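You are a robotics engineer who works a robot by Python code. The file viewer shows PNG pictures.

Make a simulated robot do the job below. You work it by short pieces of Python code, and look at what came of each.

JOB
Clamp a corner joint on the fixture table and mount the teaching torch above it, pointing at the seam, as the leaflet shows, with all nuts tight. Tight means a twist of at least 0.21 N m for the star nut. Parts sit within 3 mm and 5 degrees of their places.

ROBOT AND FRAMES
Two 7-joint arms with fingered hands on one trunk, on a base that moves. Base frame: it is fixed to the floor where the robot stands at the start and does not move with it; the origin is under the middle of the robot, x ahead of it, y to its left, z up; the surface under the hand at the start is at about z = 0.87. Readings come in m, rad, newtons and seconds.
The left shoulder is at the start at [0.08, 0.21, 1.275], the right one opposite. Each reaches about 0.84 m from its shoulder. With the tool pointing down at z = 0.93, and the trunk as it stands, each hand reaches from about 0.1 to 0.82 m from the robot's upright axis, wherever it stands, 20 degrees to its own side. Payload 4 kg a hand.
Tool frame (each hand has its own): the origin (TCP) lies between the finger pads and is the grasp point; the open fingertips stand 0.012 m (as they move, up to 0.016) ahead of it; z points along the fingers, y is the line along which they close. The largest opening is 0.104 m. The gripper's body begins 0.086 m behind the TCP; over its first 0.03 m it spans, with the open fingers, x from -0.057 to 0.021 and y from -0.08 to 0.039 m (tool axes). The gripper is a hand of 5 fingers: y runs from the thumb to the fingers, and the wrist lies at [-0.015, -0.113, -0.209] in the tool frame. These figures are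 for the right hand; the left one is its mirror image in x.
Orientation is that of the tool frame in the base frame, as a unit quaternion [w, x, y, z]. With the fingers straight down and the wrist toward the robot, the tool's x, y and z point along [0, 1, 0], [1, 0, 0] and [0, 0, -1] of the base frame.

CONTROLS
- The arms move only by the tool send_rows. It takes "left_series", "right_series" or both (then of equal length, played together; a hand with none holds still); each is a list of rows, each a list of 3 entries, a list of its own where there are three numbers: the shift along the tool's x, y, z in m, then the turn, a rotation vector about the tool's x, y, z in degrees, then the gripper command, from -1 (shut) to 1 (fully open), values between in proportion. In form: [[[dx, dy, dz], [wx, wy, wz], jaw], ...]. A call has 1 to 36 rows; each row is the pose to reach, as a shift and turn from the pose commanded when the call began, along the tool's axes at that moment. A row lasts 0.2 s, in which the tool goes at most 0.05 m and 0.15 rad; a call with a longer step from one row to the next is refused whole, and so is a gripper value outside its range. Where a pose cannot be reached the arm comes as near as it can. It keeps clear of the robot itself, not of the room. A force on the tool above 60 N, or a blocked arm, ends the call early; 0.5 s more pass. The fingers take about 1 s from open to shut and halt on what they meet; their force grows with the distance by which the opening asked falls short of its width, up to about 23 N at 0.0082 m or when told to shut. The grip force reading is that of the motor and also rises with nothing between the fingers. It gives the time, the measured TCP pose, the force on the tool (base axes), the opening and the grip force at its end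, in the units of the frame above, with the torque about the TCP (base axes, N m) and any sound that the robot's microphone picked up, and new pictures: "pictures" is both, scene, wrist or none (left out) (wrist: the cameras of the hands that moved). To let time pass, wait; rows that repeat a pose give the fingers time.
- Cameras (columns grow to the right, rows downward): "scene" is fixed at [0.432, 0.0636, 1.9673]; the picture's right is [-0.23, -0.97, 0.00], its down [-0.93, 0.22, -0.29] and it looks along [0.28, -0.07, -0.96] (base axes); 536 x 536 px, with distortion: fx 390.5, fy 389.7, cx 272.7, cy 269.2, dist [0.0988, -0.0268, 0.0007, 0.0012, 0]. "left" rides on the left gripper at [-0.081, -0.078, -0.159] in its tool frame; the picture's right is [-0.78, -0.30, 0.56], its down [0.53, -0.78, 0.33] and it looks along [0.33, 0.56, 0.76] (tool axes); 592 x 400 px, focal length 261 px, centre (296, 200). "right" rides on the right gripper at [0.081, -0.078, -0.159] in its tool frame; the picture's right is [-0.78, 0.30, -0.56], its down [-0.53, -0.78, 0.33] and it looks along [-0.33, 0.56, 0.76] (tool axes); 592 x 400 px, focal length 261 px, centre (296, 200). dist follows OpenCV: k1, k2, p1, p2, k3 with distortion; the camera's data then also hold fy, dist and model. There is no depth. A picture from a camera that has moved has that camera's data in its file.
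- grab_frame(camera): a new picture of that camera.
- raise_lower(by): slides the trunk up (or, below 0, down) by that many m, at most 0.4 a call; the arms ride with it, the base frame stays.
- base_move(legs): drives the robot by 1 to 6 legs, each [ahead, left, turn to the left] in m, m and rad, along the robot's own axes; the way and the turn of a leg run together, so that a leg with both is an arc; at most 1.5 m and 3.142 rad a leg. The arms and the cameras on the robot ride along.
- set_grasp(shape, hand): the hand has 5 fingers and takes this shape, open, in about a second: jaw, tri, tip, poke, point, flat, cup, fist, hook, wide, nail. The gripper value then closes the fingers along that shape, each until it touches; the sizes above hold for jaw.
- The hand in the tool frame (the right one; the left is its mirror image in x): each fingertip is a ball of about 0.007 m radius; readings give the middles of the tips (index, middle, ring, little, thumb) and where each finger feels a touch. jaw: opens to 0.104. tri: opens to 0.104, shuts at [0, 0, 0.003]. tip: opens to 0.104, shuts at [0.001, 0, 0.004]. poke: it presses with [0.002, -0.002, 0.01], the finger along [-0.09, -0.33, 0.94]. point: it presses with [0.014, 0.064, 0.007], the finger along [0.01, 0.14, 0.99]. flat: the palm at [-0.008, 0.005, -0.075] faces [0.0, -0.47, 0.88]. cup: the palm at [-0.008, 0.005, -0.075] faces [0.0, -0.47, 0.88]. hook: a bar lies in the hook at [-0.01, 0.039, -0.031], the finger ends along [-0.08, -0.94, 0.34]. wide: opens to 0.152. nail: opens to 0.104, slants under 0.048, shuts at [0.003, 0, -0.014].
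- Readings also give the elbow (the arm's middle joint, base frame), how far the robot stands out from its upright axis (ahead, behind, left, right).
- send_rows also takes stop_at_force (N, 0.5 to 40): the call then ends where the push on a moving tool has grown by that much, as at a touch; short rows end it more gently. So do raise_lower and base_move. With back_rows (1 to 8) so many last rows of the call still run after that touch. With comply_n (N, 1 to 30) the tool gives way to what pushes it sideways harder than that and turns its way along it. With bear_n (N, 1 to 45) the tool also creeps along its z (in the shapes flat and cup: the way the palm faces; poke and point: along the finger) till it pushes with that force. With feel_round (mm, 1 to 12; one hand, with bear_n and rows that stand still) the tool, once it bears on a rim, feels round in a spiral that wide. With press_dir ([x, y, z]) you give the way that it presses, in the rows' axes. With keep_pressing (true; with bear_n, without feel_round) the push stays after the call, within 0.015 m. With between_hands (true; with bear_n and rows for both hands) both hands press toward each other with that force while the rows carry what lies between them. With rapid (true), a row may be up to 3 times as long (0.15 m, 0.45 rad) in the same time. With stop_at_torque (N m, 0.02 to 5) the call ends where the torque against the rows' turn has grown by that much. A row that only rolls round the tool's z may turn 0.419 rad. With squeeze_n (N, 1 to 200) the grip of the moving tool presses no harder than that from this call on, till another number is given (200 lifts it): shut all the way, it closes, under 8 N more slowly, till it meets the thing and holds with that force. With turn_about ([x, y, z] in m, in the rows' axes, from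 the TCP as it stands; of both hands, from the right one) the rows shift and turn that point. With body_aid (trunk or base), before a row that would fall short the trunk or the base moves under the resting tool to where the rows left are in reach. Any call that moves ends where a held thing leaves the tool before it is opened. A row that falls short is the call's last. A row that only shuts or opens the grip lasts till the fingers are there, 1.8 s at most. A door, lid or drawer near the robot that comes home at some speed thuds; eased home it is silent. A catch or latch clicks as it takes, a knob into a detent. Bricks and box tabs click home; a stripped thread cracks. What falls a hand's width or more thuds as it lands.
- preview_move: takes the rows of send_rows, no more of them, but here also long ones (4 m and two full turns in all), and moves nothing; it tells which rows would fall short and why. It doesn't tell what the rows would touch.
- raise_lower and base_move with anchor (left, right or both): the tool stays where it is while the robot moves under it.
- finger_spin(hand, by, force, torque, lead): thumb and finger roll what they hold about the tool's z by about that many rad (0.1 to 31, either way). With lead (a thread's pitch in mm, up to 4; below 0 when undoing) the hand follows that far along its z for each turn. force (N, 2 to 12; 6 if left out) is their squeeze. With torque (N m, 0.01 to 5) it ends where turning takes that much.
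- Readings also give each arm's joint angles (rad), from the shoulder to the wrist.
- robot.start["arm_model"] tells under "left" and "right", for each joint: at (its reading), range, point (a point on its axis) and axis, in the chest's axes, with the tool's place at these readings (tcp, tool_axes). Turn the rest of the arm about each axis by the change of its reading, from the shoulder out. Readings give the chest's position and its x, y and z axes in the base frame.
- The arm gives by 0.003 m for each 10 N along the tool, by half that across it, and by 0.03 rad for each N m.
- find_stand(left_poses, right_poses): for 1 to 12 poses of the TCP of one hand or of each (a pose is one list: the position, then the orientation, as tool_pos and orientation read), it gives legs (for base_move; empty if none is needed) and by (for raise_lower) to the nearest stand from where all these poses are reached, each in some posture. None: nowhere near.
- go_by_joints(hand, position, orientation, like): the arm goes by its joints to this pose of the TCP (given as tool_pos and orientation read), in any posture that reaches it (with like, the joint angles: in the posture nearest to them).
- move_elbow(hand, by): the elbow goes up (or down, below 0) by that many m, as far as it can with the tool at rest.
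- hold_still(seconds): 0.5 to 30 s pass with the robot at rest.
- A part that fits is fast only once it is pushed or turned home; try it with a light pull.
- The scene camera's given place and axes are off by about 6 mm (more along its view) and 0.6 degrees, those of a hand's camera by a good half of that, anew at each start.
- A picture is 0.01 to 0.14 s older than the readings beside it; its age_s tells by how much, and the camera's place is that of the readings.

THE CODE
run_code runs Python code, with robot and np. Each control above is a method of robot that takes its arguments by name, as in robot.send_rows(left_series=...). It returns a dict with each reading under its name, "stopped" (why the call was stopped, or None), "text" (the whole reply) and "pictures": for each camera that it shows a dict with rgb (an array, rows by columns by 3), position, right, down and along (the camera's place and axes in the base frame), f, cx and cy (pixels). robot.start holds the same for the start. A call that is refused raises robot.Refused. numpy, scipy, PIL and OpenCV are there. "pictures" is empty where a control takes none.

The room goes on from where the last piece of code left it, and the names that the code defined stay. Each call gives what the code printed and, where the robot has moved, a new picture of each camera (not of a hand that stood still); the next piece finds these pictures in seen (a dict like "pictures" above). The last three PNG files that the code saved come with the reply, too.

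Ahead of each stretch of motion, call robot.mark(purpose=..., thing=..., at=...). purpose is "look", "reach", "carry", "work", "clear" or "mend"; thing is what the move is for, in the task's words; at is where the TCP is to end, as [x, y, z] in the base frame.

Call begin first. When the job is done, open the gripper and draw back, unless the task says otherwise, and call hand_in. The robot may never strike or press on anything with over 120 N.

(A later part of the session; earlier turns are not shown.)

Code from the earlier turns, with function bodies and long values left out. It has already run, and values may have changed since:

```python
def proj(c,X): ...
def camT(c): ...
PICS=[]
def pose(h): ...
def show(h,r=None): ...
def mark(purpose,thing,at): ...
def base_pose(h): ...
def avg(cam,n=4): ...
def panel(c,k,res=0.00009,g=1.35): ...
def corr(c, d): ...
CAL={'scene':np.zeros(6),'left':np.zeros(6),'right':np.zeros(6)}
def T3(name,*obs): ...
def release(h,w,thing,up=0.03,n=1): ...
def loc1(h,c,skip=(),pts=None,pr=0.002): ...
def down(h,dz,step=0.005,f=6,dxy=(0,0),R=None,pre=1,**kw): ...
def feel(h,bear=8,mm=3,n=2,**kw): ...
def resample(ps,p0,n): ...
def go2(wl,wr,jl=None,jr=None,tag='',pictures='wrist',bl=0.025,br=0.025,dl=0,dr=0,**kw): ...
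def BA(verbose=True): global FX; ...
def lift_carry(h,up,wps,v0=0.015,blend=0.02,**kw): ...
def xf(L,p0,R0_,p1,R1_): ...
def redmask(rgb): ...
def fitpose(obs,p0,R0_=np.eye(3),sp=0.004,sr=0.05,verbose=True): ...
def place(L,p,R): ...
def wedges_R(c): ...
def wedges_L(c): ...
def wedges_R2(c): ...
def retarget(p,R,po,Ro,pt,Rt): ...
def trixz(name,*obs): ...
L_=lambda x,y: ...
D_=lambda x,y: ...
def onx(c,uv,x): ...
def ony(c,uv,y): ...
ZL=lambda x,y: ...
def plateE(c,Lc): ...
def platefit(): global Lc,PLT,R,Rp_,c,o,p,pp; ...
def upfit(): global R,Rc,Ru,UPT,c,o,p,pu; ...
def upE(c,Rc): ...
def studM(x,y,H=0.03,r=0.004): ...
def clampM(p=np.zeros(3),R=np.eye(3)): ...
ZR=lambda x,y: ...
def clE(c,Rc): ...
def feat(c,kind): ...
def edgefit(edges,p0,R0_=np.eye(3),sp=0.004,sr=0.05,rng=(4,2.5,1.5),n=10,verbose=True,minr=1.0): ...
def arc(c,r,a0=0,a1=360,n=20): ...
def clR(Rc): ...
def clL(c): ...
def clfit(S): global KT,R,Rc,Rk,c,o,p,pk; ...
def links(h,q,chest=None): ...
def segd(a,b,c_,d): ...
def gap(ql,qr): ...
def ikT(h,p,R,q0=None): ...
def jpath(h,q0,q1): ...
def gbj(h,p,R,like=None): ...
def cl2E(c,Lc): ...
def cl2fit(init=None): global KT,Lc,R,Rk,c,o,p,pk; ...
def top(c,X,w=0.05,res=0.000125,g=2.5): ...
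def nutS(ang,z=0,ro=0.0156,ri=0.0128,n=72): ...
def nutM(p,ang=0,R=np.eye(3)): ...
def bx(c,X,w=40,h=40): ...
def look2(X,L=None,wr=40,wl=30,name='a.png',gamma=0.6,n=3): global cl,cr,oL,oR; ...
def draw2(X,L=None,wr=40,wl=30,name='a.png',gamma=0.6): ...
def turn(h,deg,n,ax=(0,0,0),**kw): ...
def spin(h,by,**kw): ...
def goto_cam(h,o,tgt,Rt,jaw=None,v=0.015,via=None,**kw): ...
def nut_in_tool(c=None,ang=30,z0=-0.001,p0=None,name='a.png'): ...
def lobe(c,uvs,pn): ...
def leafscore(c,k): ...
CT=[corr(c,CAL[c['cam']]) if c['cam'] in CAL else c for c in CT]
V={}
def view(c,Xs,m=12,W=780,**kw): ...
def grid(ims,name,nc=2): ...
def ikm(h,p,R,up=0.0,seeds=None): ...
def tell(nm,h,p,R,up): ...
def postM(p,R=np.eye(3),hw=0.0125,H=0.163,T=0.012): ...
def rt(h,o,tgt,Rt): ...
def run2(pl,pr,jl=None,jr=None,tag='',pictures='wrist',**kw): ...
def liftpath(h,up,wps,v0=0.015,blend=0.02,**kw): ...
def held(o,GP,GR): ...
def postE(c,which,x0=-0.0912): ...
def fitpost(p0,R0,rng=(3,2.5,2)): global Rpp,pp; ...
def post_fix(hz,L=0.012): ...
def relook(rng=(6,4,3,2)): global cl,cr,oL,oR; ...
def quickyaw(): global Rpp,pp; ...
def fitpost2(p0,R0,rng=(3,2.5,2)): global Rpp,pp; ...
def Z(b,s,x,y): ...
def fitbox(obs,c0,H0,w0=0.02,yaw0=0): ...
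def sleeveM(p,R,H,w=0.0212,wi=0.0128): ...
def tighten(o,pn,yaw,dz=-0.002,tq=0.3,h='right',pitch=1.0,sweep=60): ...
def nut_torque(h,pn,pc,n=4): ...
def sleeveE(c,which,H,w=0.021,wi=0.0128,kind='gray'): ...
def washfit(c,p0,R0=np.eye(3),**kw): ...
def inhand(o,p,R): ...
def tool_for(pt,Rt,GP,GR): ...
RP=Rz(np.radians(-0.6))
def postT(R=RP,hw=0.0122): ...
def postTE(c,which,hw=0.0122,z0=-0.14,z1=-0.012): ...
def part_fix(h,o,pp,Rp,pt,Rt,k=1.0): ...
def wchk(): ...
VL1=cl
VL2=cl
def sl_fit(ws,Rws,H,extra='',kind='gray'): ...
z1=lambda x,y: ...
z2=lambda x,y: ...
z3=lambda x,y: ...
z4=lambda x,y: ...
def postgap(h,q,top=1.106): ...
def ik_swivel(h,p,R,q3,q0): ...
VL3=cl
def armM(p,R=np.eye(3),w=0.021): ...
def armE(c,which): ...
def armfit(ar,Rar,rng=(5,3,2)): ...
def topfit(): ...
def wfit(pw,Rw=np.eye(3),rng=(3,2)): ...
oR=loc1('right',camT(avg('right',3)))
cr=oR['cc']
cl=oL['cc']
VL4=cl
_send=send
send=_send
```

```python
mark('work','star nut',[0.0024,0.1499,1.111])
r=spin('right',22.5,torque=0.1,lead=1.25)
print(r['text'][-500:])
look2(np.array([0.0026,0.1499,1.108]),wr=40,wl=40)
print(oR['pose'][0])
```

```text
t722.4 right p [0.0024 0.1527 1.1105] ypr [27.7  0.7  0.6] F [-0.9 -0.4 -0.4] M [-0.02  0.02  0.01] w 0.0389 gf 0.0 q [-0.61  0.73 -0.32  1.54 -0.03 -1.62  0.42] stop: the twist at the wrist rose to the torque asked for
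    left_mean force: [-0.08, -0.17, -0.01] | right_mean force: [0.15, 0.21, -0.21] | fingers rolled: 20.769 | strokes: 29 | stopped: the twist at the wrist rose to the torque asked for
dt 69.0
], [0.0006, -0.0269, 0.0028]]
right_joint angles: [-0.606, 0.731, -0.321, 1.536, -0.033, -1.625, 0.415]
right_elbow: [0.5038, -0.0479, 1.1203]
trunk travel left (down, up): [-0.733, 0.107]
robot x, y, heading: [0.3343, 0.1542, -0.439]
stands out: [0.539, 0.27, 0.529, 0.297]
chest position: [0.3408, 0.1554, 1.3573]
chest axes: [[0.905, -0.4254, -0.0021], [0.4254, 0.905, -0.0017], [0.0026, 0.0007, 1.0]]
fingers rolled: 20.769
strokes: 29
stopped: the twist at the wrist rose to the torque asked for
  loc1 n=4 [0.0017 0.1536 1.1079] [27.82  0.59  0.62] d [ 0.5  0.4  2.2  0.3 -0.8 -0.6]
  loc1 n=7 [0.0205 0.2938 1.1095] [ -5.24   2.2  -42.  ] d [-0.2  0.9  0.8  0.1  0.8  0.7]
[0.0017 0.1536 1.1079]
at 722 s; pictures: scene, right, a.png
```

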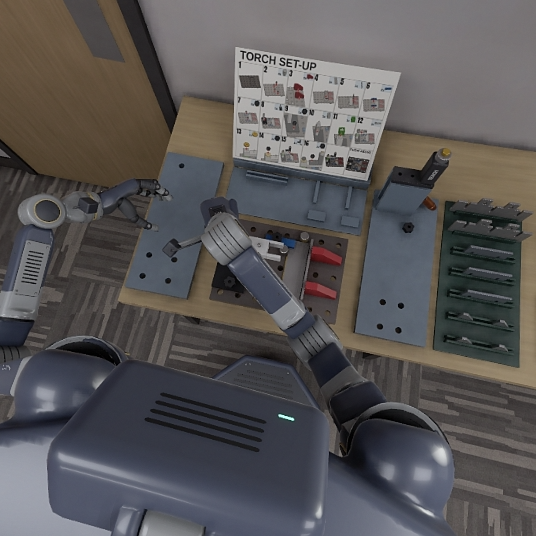

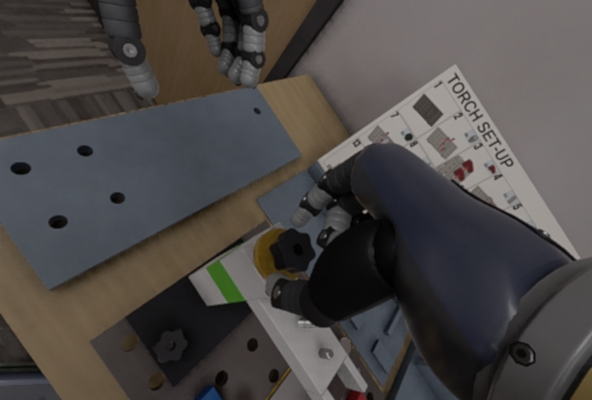

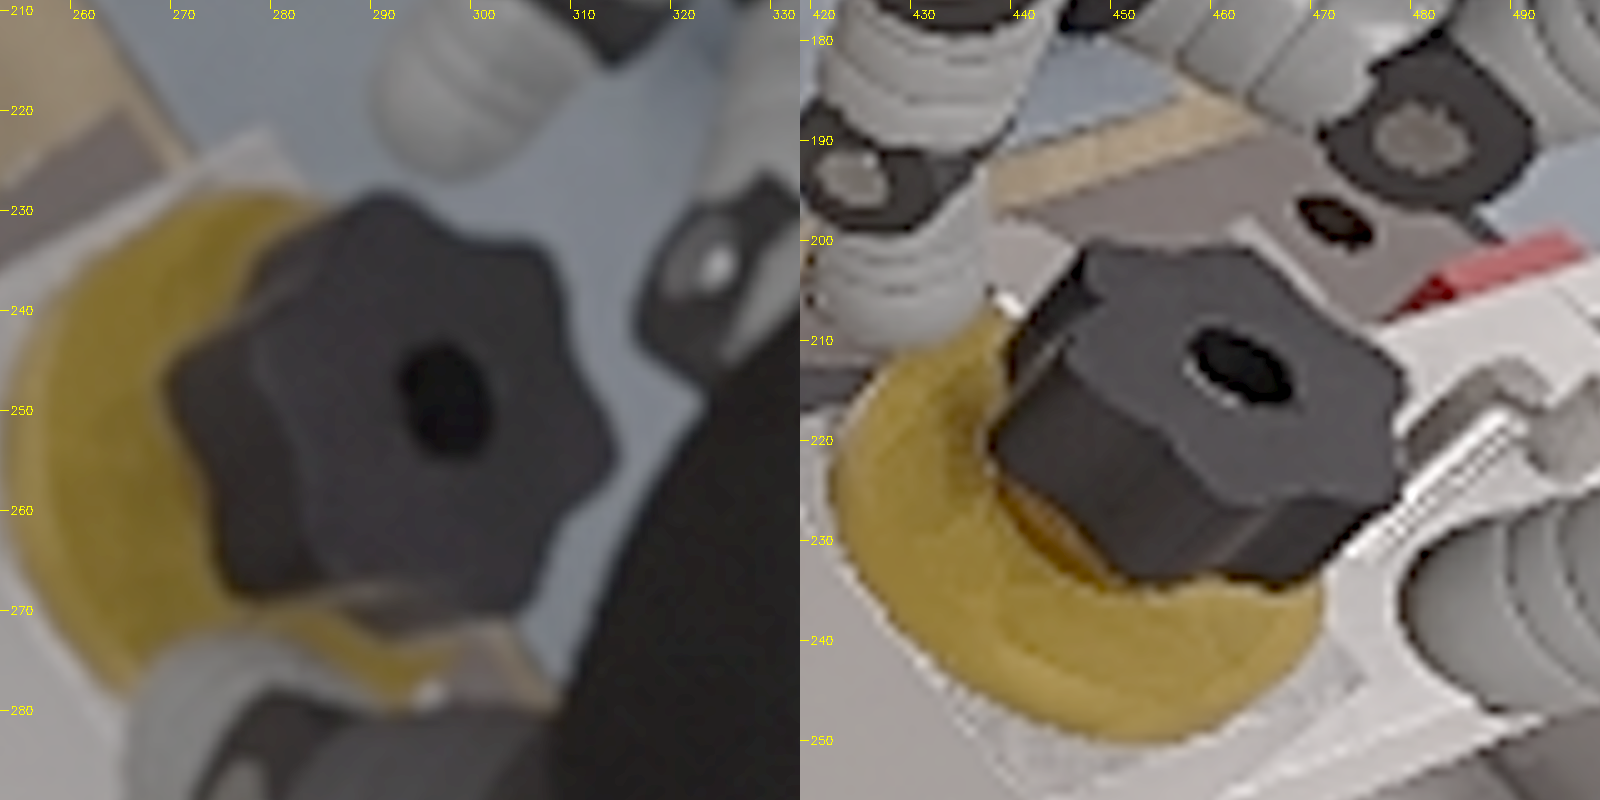

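```python
pn=T3('nut',(cr,(297.6,249.2)),(cl,(463.0,212.6)))
print(lobe(cl,[(447.7,199.9),(464.5,201.2),(479,213.7),(478.8,225.5),(462.8,226.3),(445.7,212)],pn))
print(lobe(cr,[(291.5,228),(307.5,234),(314.7,254.5),(304,270.5),(284.5,265),(278,242.5)],pn))
print(pose('right')[0],oR['pose'][0])
```

```text
nut [0.0024 0.1496 1.113 ] [[0.2, -0.1], [0.0, 0.2]]
(np.float64(9.904887917499353), array([ 9.3,  9.2,  7.6, 11.4, 13.5,  8.4]))
(np.float64(9.466669331487875), array([ 8.4, 13.4, 10.6,  7.8,  6.7,  9.9]))
[0.0024 0.1527 1.1105] [0.0017 0.1536 1.1079]
at 722 s; pictures: none, as the robot has not moved
```

```python
r=tighten(oR,pn,39.7,sweep=45)
if r: print(r['stopped'])
```

```text
t723.5 right p [0.0004 0.1493 1.114 ] ypr [39.4  1.1  0. ] F [-0.4  0.   0.2] M [-0.01 -0.02  0.01] w 0.0424 gf 0.0 q [-0.55  0.72 -0.31  1.56  0.11 -1.59  0.2 ] stop: None
    right joints allow a turn about the tool's z of: [2.269, -2.269]
    meas-cmd mm [-2.9  0.5  0.4]  fk-cmd [-4.   1.4  1.4]
  loc1 n=2 [0.002  0.1501 1.1132] [39.55  1.11  0.23] d [ 0.3 -1.1  1.8 -0.5 -0.3 -0.2]
off [-0.0004  0.0006  0.0002]
t725.2 right p [0.0026 0.1486 1.1136] ypr [39.2  1.1  0.1] F [2.1 0.4 0.6] M [-0.02 -0.03 -0.06] w 0.0233 gf 22.5 q [-0.55  0.72 -0.31  1.56  0.1  -1.59  0.2 ] stop: None
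    left_mean force: [0.22, 0.05, 0.15] | right_mean force: [0.96, -0.06, 0.12] | right_touch: [[0.0013, 0.0168, 0.0042], -, -, -, [0.0, -0.0136, 0.0035]] | right joints allow a turn about the tool's z of: [2.269, -2.269]
    meas-cmd mm [ 0.3 -0.4 -0.1]  fk-cmd [-2.1  1.9  0.2]
    tips [[0.0011, 0.0193, 0.0041], [-0.0096, -0.0038, -0.0537], [-0.0251, -0.0067, -0.0596], [-0.0357, -0.0084, -0.0658], [0.0012, -0.0193, 0.0018]]
t730.4 right p [0.0029 0.1484 1.1135] ypr [-1.9  1.1  0.5] F [ 2.7 -0.5 -0.5] M [-0.   -0.02  0.26] w 0.0219 gf 22.8 q [-0.74  0.8  -0.32  1.42 -0.34 -1.81  0.9 ] stop: stopped in row 15 (right hand): the torque grew by the amount asked; the commanded pose is now the measured one
    right_touch: [[-0.0004, 0.0146, 0.0039], -, -, -, [0.0007, -0.0144, 0.0028]] | right joints allow a turn about the tool's z of: [1.396, -2.967] | stopped in row 15 (right hand): the torque grew by the amount asked; the commanded pose is now the measured one
stopped in row 15 (right hand): the torque grew by the amount asked; the commanded pose is now the measured one
at 730 s; pictures: scene, right
```

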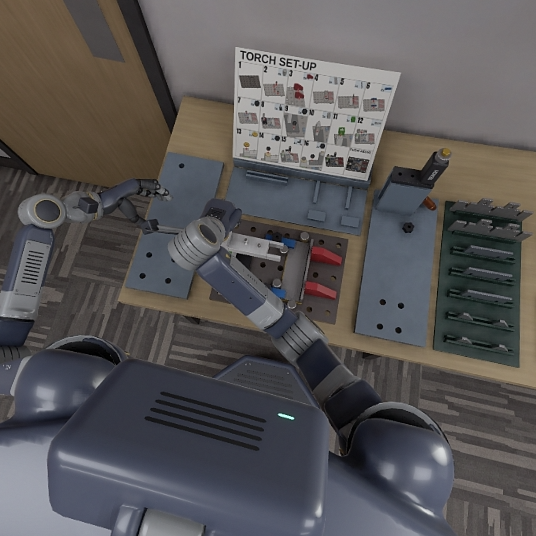

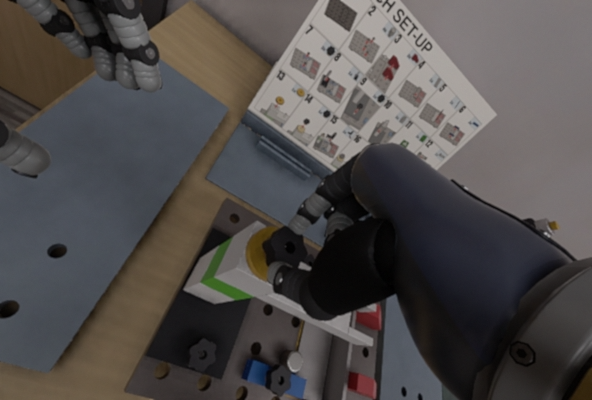

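```python
r=turn('right',9,6,stop_at_torque=0.07)
print(r['stopped'],r.get('right_torque'))
look2(np.array([0.0026,0.11,1.08]),armM(np.array([0.0026,0.1499,1.0348]),RP),wr=110,wl=110,n=1)
```

```text
t732.0 right p [0.0046 0.15   1.1135] ypr [-6.3  1.1  0.7] F [2.4 0.6 0.4] M [ 0.   -0.03  0.27] w 0.0219 gf 22.9 q [-0.76  0.82 -0.31  1.38 -0.37 -1.84  0.97] stop: stopped in row 4 (right hand): the torque grew by the amount asked; the commanded pose is now the measured one
    right_touch: [[-0.0003, 0.015, 0.0042], -, -, -, [0.0, -0.0148, 0.0026]] | right joints allow a turn about the tool's z of: [1.396, -2.967] | stopped in row 4 (right hand): the torque grew by the amount asked; the commanded pose is now the measured one
stopped in row 4 (right hand): the torque grew by the amount asked; the commanded pose is now the measured one None
  loc1 n=2 [0.0032 0.1493 1.1119] [-6.28  1.03  0.89] d [ 0.9 -0.   1.3  0.  -0.7 -0.7]
  loc1 n=9 [0.0208 0.2937 1.1092] [ -5.25   2.19 -41.99] d [ 0.   1.   0.9 -0.1  0.9  0.6]
at 732 s; pictures: scene, right, a.png
```

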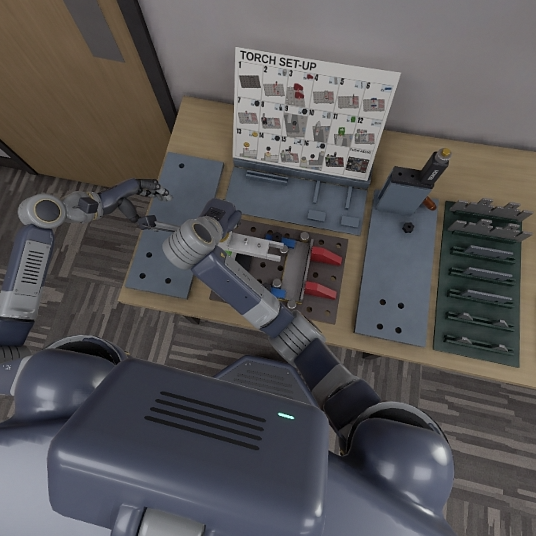

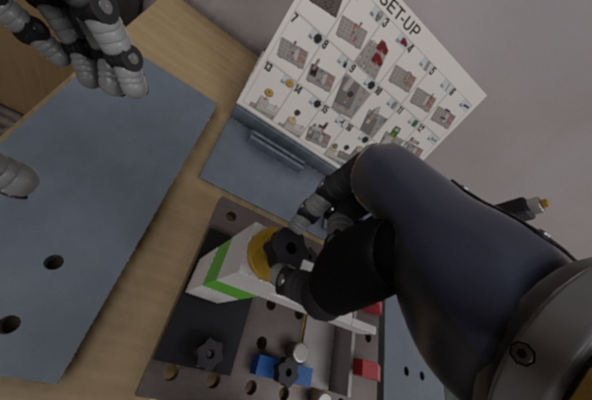

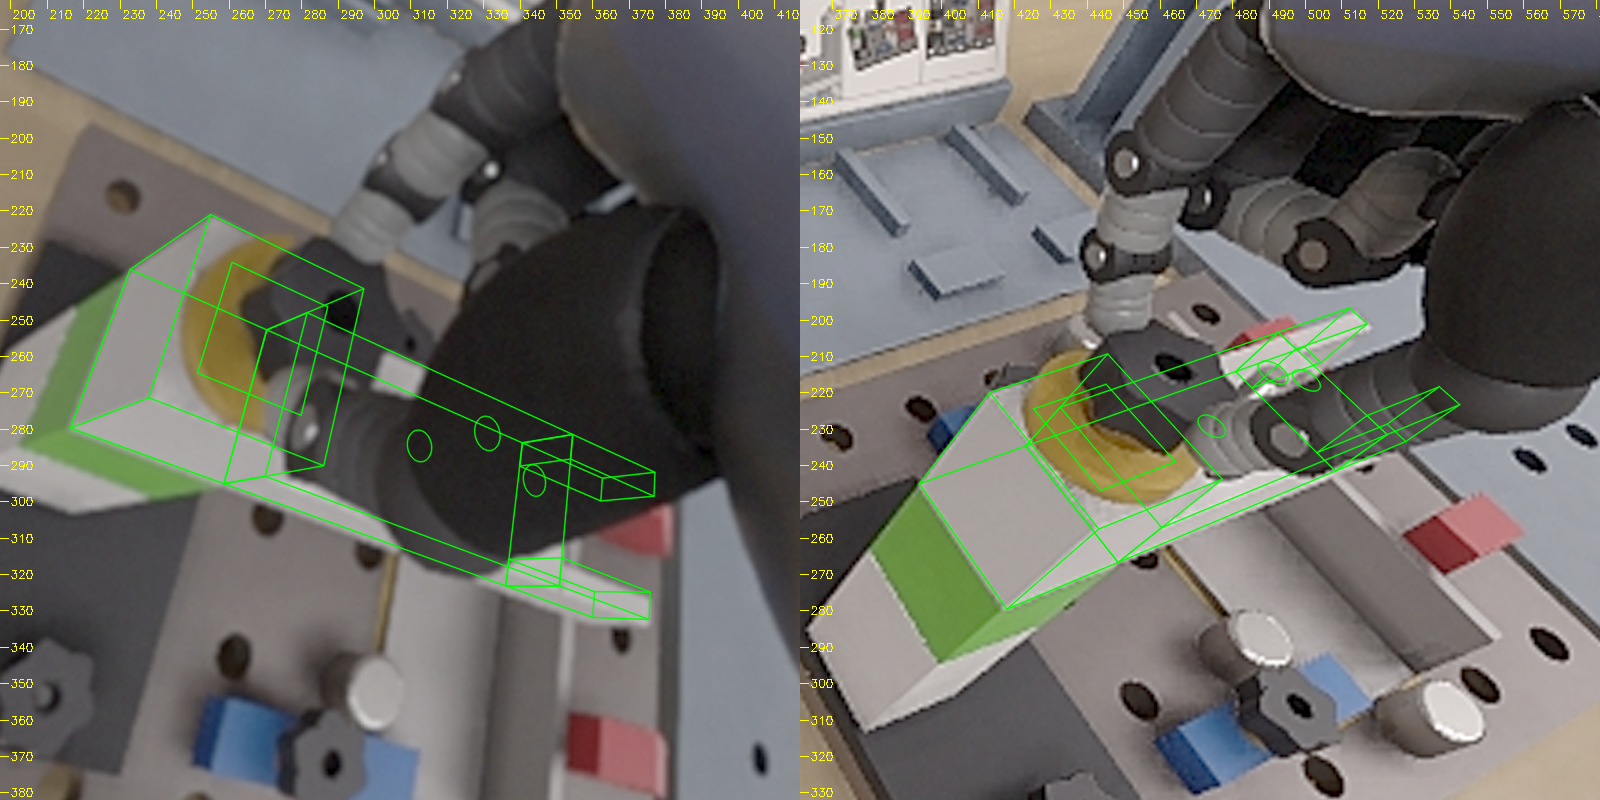

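```python
release('right',0.045,'star nut',up=0.04,n=2); show('right')
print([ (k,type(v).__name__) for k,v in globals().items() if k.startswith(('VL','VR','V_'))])
print(type(PICS),len(PICS)); print(type(V), list(V.keys()) if isinstance(V,dict) else len(V))
print(type(CT), list(CT.keys()) if isinstance(CT,dict) else len(CT))
print(list(PICS.keys()) if isinstance(PICS,dict) else [type(p) for p in PICS[:3]])
```

```text
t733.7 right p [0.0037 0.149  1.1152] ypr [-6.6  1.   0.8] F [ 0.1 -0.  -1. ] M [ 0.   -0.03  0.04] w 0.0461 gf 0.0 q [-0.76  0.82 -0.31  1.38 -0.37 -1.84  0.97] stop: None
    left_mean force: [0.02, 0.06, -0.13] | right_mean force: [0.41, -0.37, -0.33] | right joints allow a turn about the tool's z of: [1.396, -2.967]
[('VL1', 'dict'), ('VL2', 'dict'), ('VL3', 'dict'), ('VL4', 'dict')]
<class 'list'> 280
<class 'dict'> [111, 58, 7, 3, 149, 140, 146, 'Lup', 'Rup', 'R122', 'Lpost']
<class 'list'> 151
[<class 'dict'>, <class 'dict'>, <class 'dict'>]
at 734 s; pictures: scene, right
```

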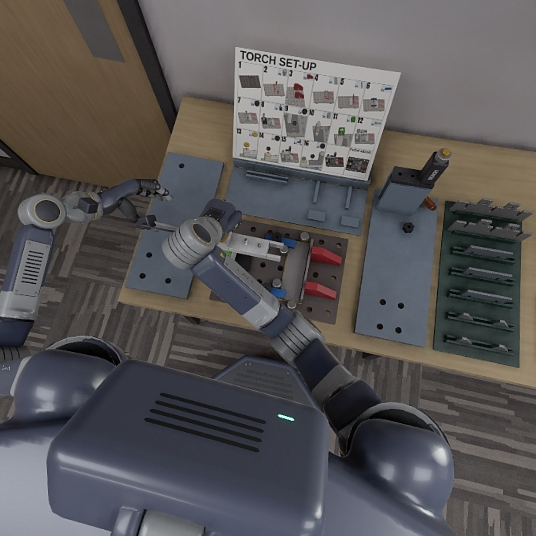

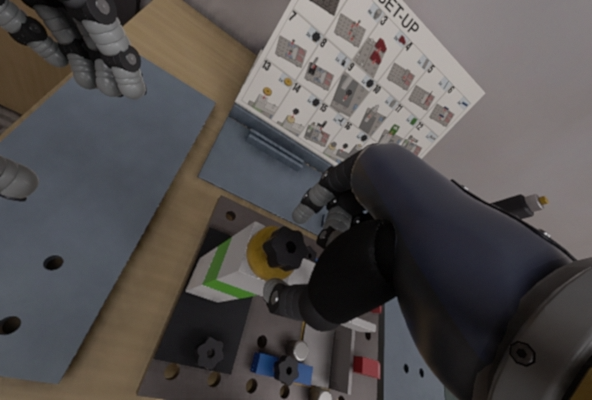

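```python
print(PICS[0].keys()); print(CT[0].keys()); print(VL1.keys())
tc=np.array([0.277,-0.32,1.07])
out=[]
for i,p in enumerate(PICS):
    try:
        c=camT(p); uv=proj(c,tc); H_,W_=c['rgb'].shape[:2]
        pos=c.get('position',c.get('p')); d=np.linalg.norm(np.array(pos)-tc)
        al=np.array(c.get('along'))
        if 0<uv[0]<W_ and 0<uv[1]<H_ and al@(tc-pos)>0 and W_==592: out.append((round(d,3),i,p.get('cam',p.get('name')),np.round(uv).tolist(),np.round(pos,2).tolist()))
    except Exception as e: print(i,e); break
for o in sorted(out)[:70]: print(o)
```

```text
dict_keys(['position', 'right', 'down', 'along', 'f', 'cx', 'cy', 'fy', 'dist', 'model', 'age_s', 'rgb', 'cam', 'tag', 'base'])
dict_keys(['position', 'right', 'down', 'along', 'f', 'cx', 'cy', 'fy', 'dist', 'model', 'age_s', 'rgb', 'cam', 'tag', 'base'])
dict_keys(['position', 'right', 'down', 'along', 'f', 'cx', 'cy', 'age_s', 'rgb', 'cam', 'tag', 'base', 'tp', 'tq'])
(np.float64(0.379), 60, 'right', [510.0, 302.0], [-0.08, -0.28, 1.19])
(np.float64(0.379), 63, 'right', [510.0, 302.0], [-0.08, -0.28, 1.19])
(np.float64(0.379), 65, 'right', [510.0, 302.0], [-0.08, -0.28, 1.19])
(np.float64(0.379), 68, 'right', [510.0, 301.0], [-0.08, -0.28, 1.19])
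(np.float64(0.379), 71, 'right', [510.0, 302.0], [-0.08, -0.28, 1.19])
(np.float64(0.379), 74, 'right', [510.0, 302.0], [-0.08, -0.28, 1.19])
(np.float64(0.379), 77, 'right', [510.0, 302.0], [-0.08, -0.28, 1.19])
(np.float64(0.379), 82, 'right', [510.0, 302.0], [-0.08, -0.28, 1.19])
(np.float64(0.379), 85, 'right', [510.0, 302.0], [-0.08, -0.28, 1.19])
(np.float64(0.379), 88, 'right', [510.0, 302.0], [-0.08, -0.28, 1.19])
(np.float64(0.431), 27, 'right', [544.0, 142.0], [-0.04, -0.03, 1.1])
(np.float64(0.433), 24, 'right', [525.0, 153.0], [-0.03, -0.02, 1.12])
(np.float64(0.501), 66, 'left', [65.0, 166.0], [-0.08, 0.03, 1.12])
(np.float64(0.501), 67, 'left', [65.0, 166.0], [-0.08, 0.03, 1.12])
(np.float64(0.504), 34, 'right', [516.0, 86.0], [-0.13, -0.02, 1.1])
(np.float64(0.505), 72, 'left', [79.0, 148.0], [-0.09, 0.03, 1.08])
(np.float64(0.505), 73, 'left', [79.0, 148.0], [-0.09, 0.03, 1.08])
(np.float64(0.506), 75, 'left', [79.0, 148.0], [-0.09, 0.03, 1.08])
(np.float64(0.506), 76, 'left', [79.0, 148.0], [-0.09, 0.03, 1.08])
(np.float64(0.508), 31, 'right', [508.0, 106.0], [-0.13, -0.03, 1.12])
(np.float64(0.508), 33, 'right', [508.0, 106.0], [-0.13, -0.03, 1.12])
(np.float64(0.509), 69, 'left', [88.0, 147.0], [-0.09, 0.03, 1.09])
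(np.float64(0.509), 70, 'left', [88.0, 147.0], [-0.09, 0.03, 1.09])
(np.float64(0.533), 231, 'right', [503.0, 382.0], [-0.16, -0.09, 1.27])
(np.float64(0.533), 233, 'right', [503.0, 382.0], [-0.16, -0.09, 1.27])
(np.float64(0.534), 235, 'right', [504.0, 382.0], [-0.16, -0.09, 1.27])
(np.float64(0.534), 237, 'right', [504.0, 381.0], [-0.16, -0.1, 1.27])
(np.float64(0.534), 241, 'right', [503.0, 382.0], [-0.16, -0.09, 1.27])
(np.float64(0.534), 243, 'right', [505.0, 381.0], [-0.16, -0.1, 1.27])
(np.float64(0.534), 249, 'right', [505.0, 382.0], [-0.16, -0.09, 1.27])
(np.float64(0.534), 251, 'right', [505.0, 382.0], [-0.16, -0.09, 1.27])
(np.float64(0.534), 253, 'right', [505.0, 382.0], [-0.16, -0.09, 1.27])
(np.float64(0.619), 102, 'right', [567.0, 149.0], [-0.15, 0.12, 1.07])
(np.float64(0.619), 103, 'right', [567.0, 149.0], [-0.15, 0.12, 1.07])
(np.float64(0.621), 99, 'right', [546.0, 156.0], [-0.16, 0.12, 1.1])
(np.float64(0.621), 100, 'right', [546.0, 156.0], [-0.16, 0.12, 1.1])
(np.float64(0.622), 94, 'right', [540.0, 159.0], [-0.15, 0.13, 1.1])
(np.float64(0.622), 95, 'right', [540.0, 159.0], [-0.15, 0.13, 1.1])
(np.float64(0.622), 97, 'right', [540.0, 159.0], [-0.15, 0.13, 1.1])
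(np.float64(0.646), 238, 'left', [519.0, 22.0], [-0.07, 0.22, 1.13])
(np.float64(0.654), 244, 'left', [495.0, 54.0], [-0.08, 0.22, 1.18])
(np.float64(0.676), 236, 'left', [460.0, 102.0], [-0.08, 0.22, 1.28])
(np.float64(0.677), 242, 'left', [463.0, 107.0], [-0.08, 0.21, 1.29])
(np.float64(0.682), 210, 'right', [549.0, 71.0], [-0.12, 0.23, 1.1])
(np.float64(0.683), 207, 'right', [588.0, 149.0], [-0.15, 0.21, 1.1])
(np.float64(0.684), 208, 'right', [556.0, 89.0], [-0.13, 0.23, 1.1])
(np.float64(0.684), 209, 'right', [556.0, 89.0], [-0.13, 0.23, 1.1])
(np.float64(0.684), 211, 'right', [543.0, 72.0], [-0.12, 0.24, 1.1])
(np.float64(0.684), 276, 'right', [498.0, 235.0], [-0.08, 0.23, 1.27])
(np.float64(0.686), 232, 'left', [455.0, 117.0], [-0.07, 0.22, 1.31])
(np.float64(0.686), 234, 'left', [455.0, 117.0], [-0.07, 0.22, 1.31])
(np.float64(0.686), 277, 'right', [490.0, 215.0], [-0.07, 0.24, 1.27])
(np.float64(0.686), 278, 'right', [490.0, 215.0], [-0.07, 0.24, 1.27])
(np.float64(0.774), 256, 'left', [512.0, 71.0], [-0.06, 0.35, 1.28])
(np.float64(0.774), 258, 'left', [512.0, 71.0], [-0.06, 0.35, 1.28])
(np.float64(0.774), 260, 'left', [512.0, 71.0], [-0.06, 0.35, 1.28])
(np.float64(0.776), 262, 'left', [511.0, 72.0], [-0.06, 0.35, 1.28])
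(np.float64(0.776), 266, 'left', [511.0, 72.0], [-0.06, 0.35, 1.28])
(np.float64(0.776), 269, 'left', [512.0, 71.0], [-0.06, 0.35, 1.28])
(np.float64(0.776), 272, 'left', [512.0, 71.0], [-0.06, 0.35, 1.28])
(np.float64(0.776), 274, 'left', [512.0, 71.0], [-0.06, 0.35, 1.28])
(np.float64(0.776), 279, 'left', [512.0, 71.0], [-0.06, 0.35, 1.28])
at 734 s; pictures: none, as the robot has not moved
```

```python
def PC(i,loc=True):
    c=camT(PICS[i]); h=PICS[i]['cam']
    try: return loc1(h,c)['cc']
    except Exception as e: print('noloc',e); return corr(c,CAL[h])
def PCavg(ids):
    c=camT(PICS[ids[0]]); c['rgb']=np.mean([PICS[i]['rgb'] for i in ids],0).astype(np.float32); h=PICS[ids[0]]['cam']
    c['rgb']=np.clip(c['rgb']+0.5,0,255).astype(np.uint8)
    return loc1(h,c)['cc']
TB=[[0.277,-0.24,0.87],[0.277,-0.41,0.87],[0.277,-0.24,1.17],[0.277,-0.41,1.17]]
TV={}
TV['r60']=PCavg([60,63,65]); TV['r24']=PC(24); TV['l66']=PCavg([66,67]); TV['r231']=PCavg([231,233]); TV['l72']=PCavg([72,73,75,76]); TV['r31']=PCavg([31,33])
grid([view(TV[k],TB,m=5,gamma=0.55) for k in ('r60','r24','l66','r231')],'a.png')
ims=[]
for v in (VL1,VL2,VL3,VL4):
    c=v.get('cc',v); print(c['position']); ims.append(view(c,TB,m=5,gamma=0.55))
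grid(ims,'b.png')
```

```text
loc1 n=14 [ 0.0311 -0.2473  1.034 ] [60.03 -0.09  0.25] d [ 1.1 -0.7  0.5  0.8 -0.1 -0.9]
  loc1 n=8 [ 0.0535 -0.1051  0.9675] [-0.06  2.87  0.05] d [ 0.9 -0.7  1.3  0.8 -1.  -1.5]
  loc1 n=5 [ 0.0015 -0.0658  0.9685] [-89.72   6.    -0.14] d [ 0.  -0.5  0.3  1.   0.   0.3]
  loc1 n=10 [-0.0495 -0.0812  1.1135] [52.1   0.1   0.19] d [ 0.3 -1.2  0.6  0.2 -0.5  0. ]
  loc1 n=5 [-0.0002 -0.0725  0.9441] [-85.    10.36   1.3 ] d [ 0.9 -1.4 -0.7 -0.1 -0.6 -0.1]
  loc1 n=14 [-0.0484 -0.1081  0.9652] [-0.01  2.69 -0.  ] d [ 0.1 -0.1  1.6 -0.9  0.3 -0.9]
(352, 120, 754, 522) 1.94
(353, -37, 691, 301) 2.308
(-90, 25, 194, 309) 2.746
(369, 263, 665, 559) 2.635
[-0.0751  0.2212  1.1295]
(411, -80, 621, 130) 3.714
[0.029  0.3826 1.0621]
(463, -141, 705, 101) 3.223
[0.1358 0.1018 1.1337]
(643, -36790, 41220, 3787) 0.019
[-0.0593  0.3486  1.2776]
(432, 5, 586, 159) 5.065
at 734 s; pictures: a.png, b.png
```

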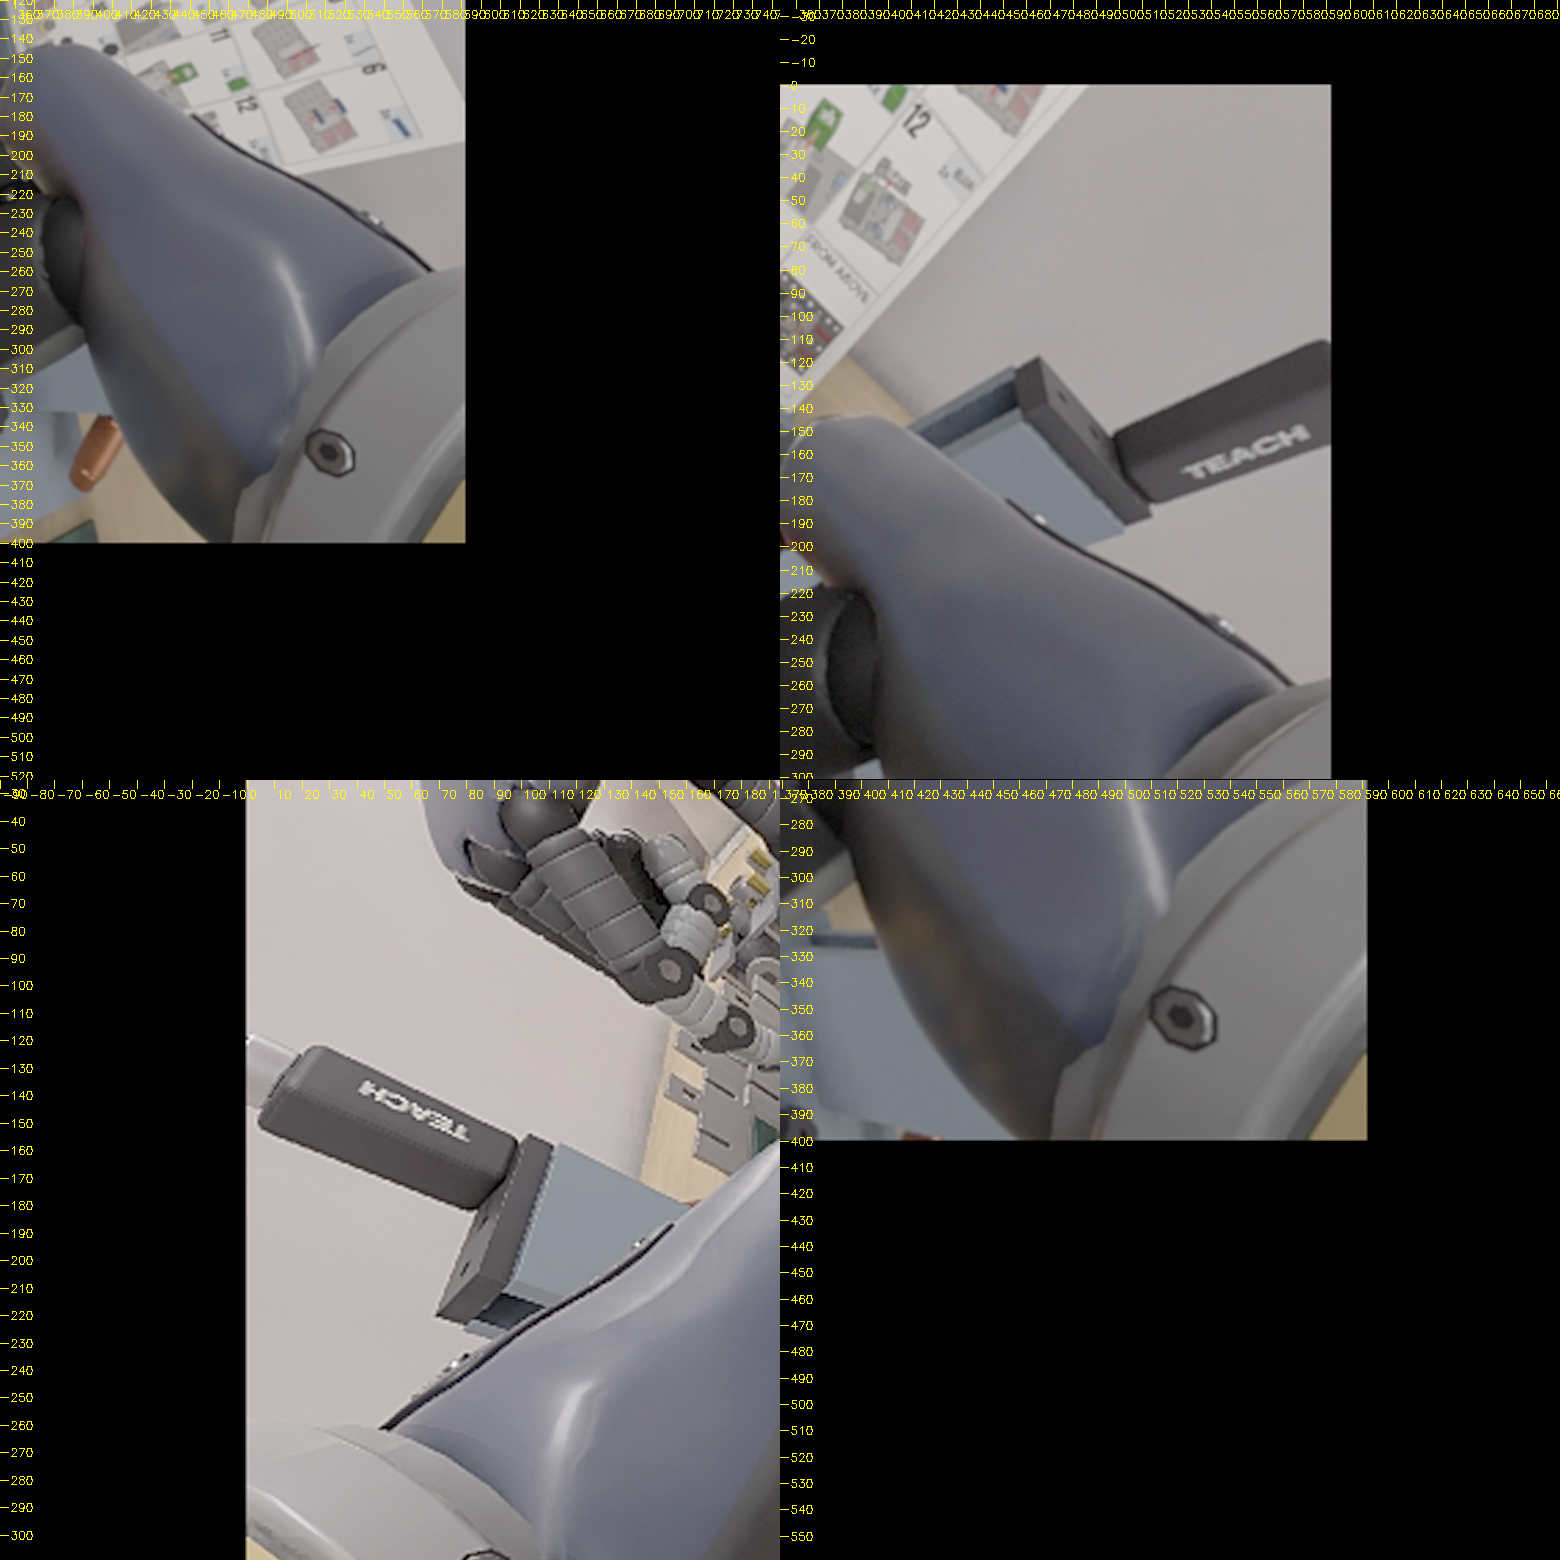

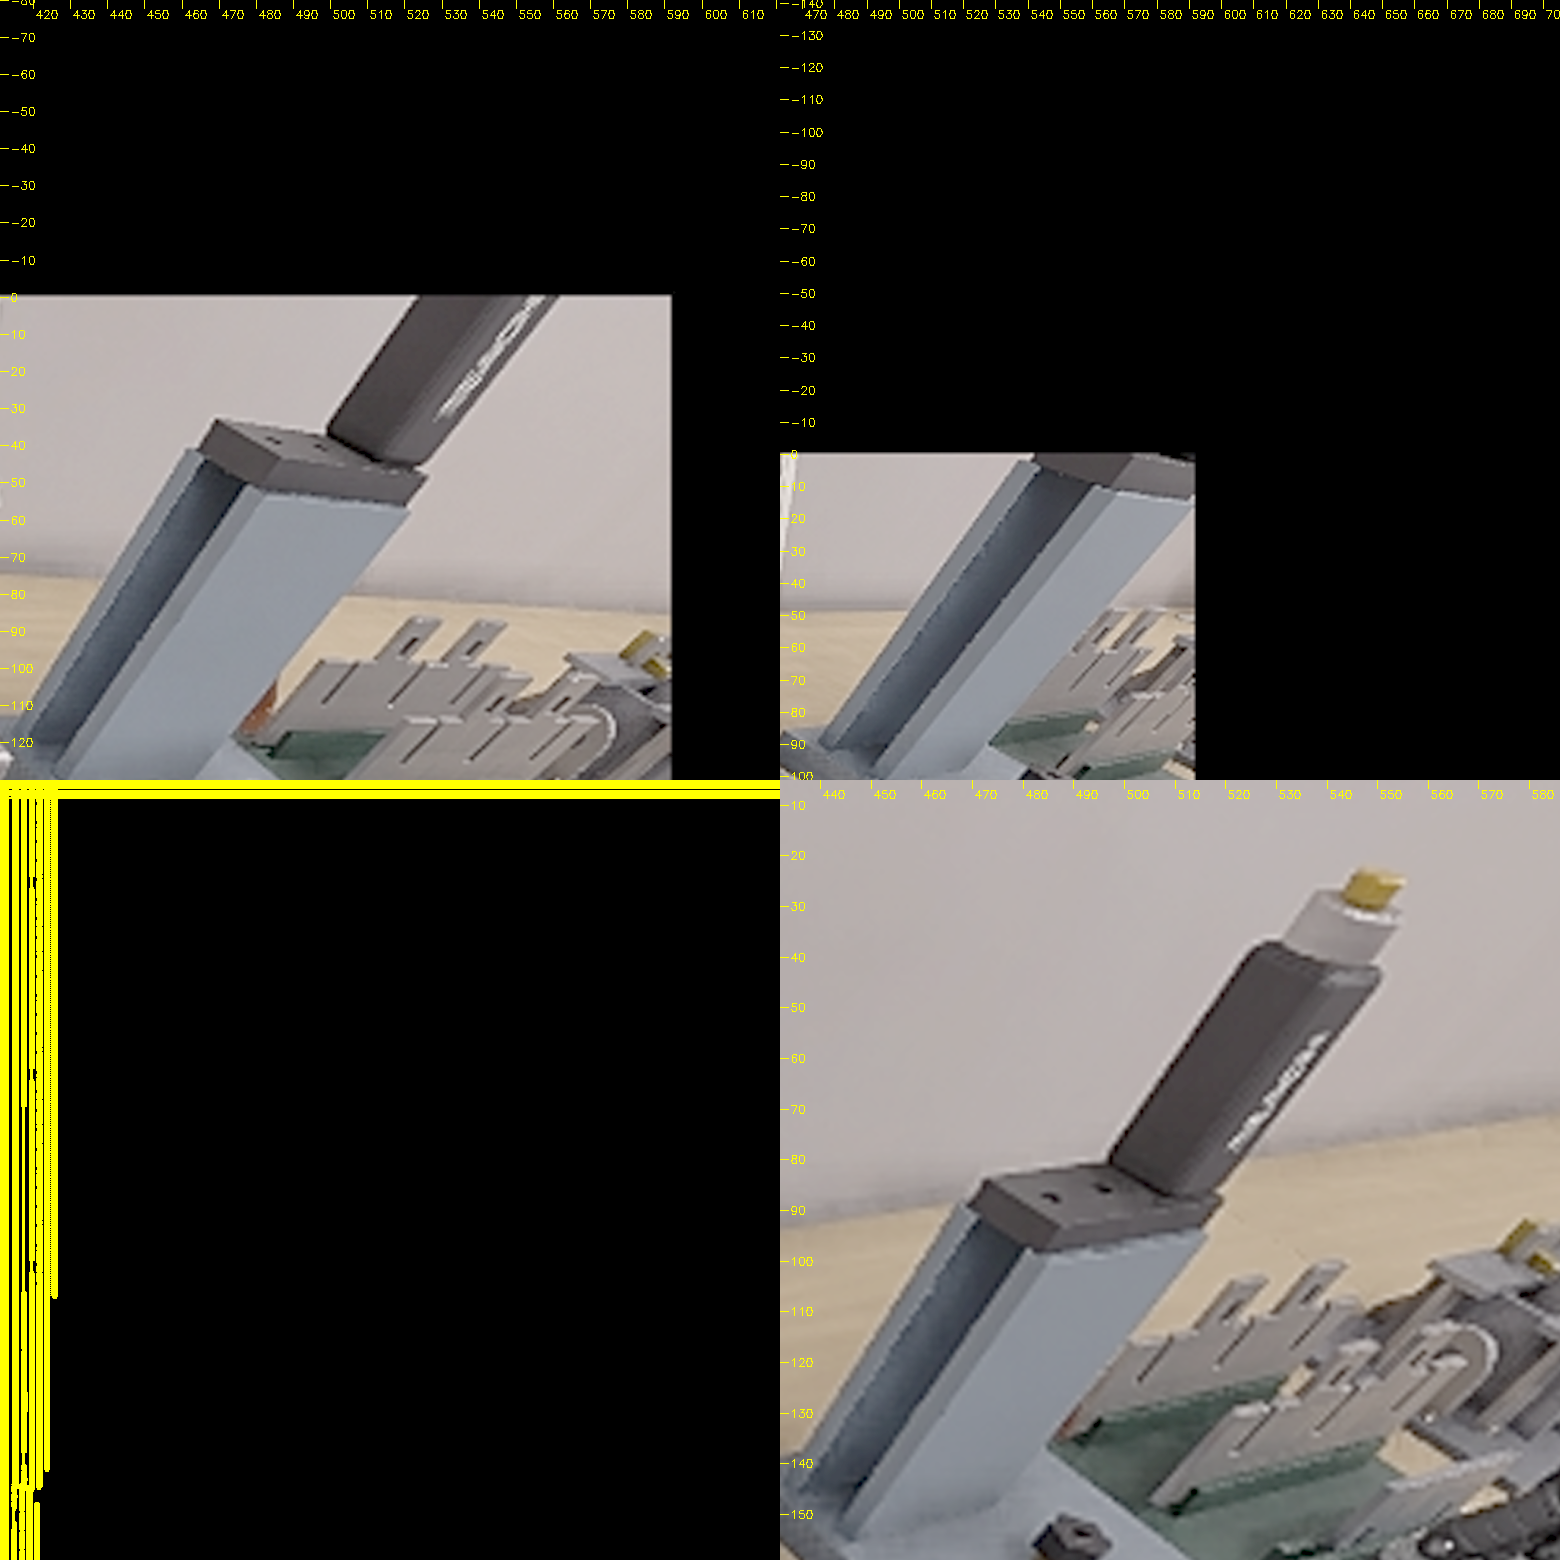

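```python
def gc(v): return v.get('cc',v)
cands={'VL3':gc(VL3),'VL1':gc(VL1),'Lup':gc(V['Lup']),'Rup':gc(V['Rup'])}
for nm in ('VL3',):
    ims=[panel(cands[nm],k,res=0.00013) for k in (14,15,16,17,18,13)]
    grid(ims,'a.png',3)
cs=camT(avg('scene',4)); 
try: cs=corr(cs,CAL['scene'])
except Exception as e: print(e)
TV['s']=cs
grid([view(cs,TB,m=12,gamma=0.6,W=800),view(TV['r31'],TB,m=5,gamma=0.55,W=800)],'b.png')
```

```text
(362, 108, 497, 243) 5.926
(360, -52, 644, 232) 2.817
at 734 s; pictures: a.png, b.png
```

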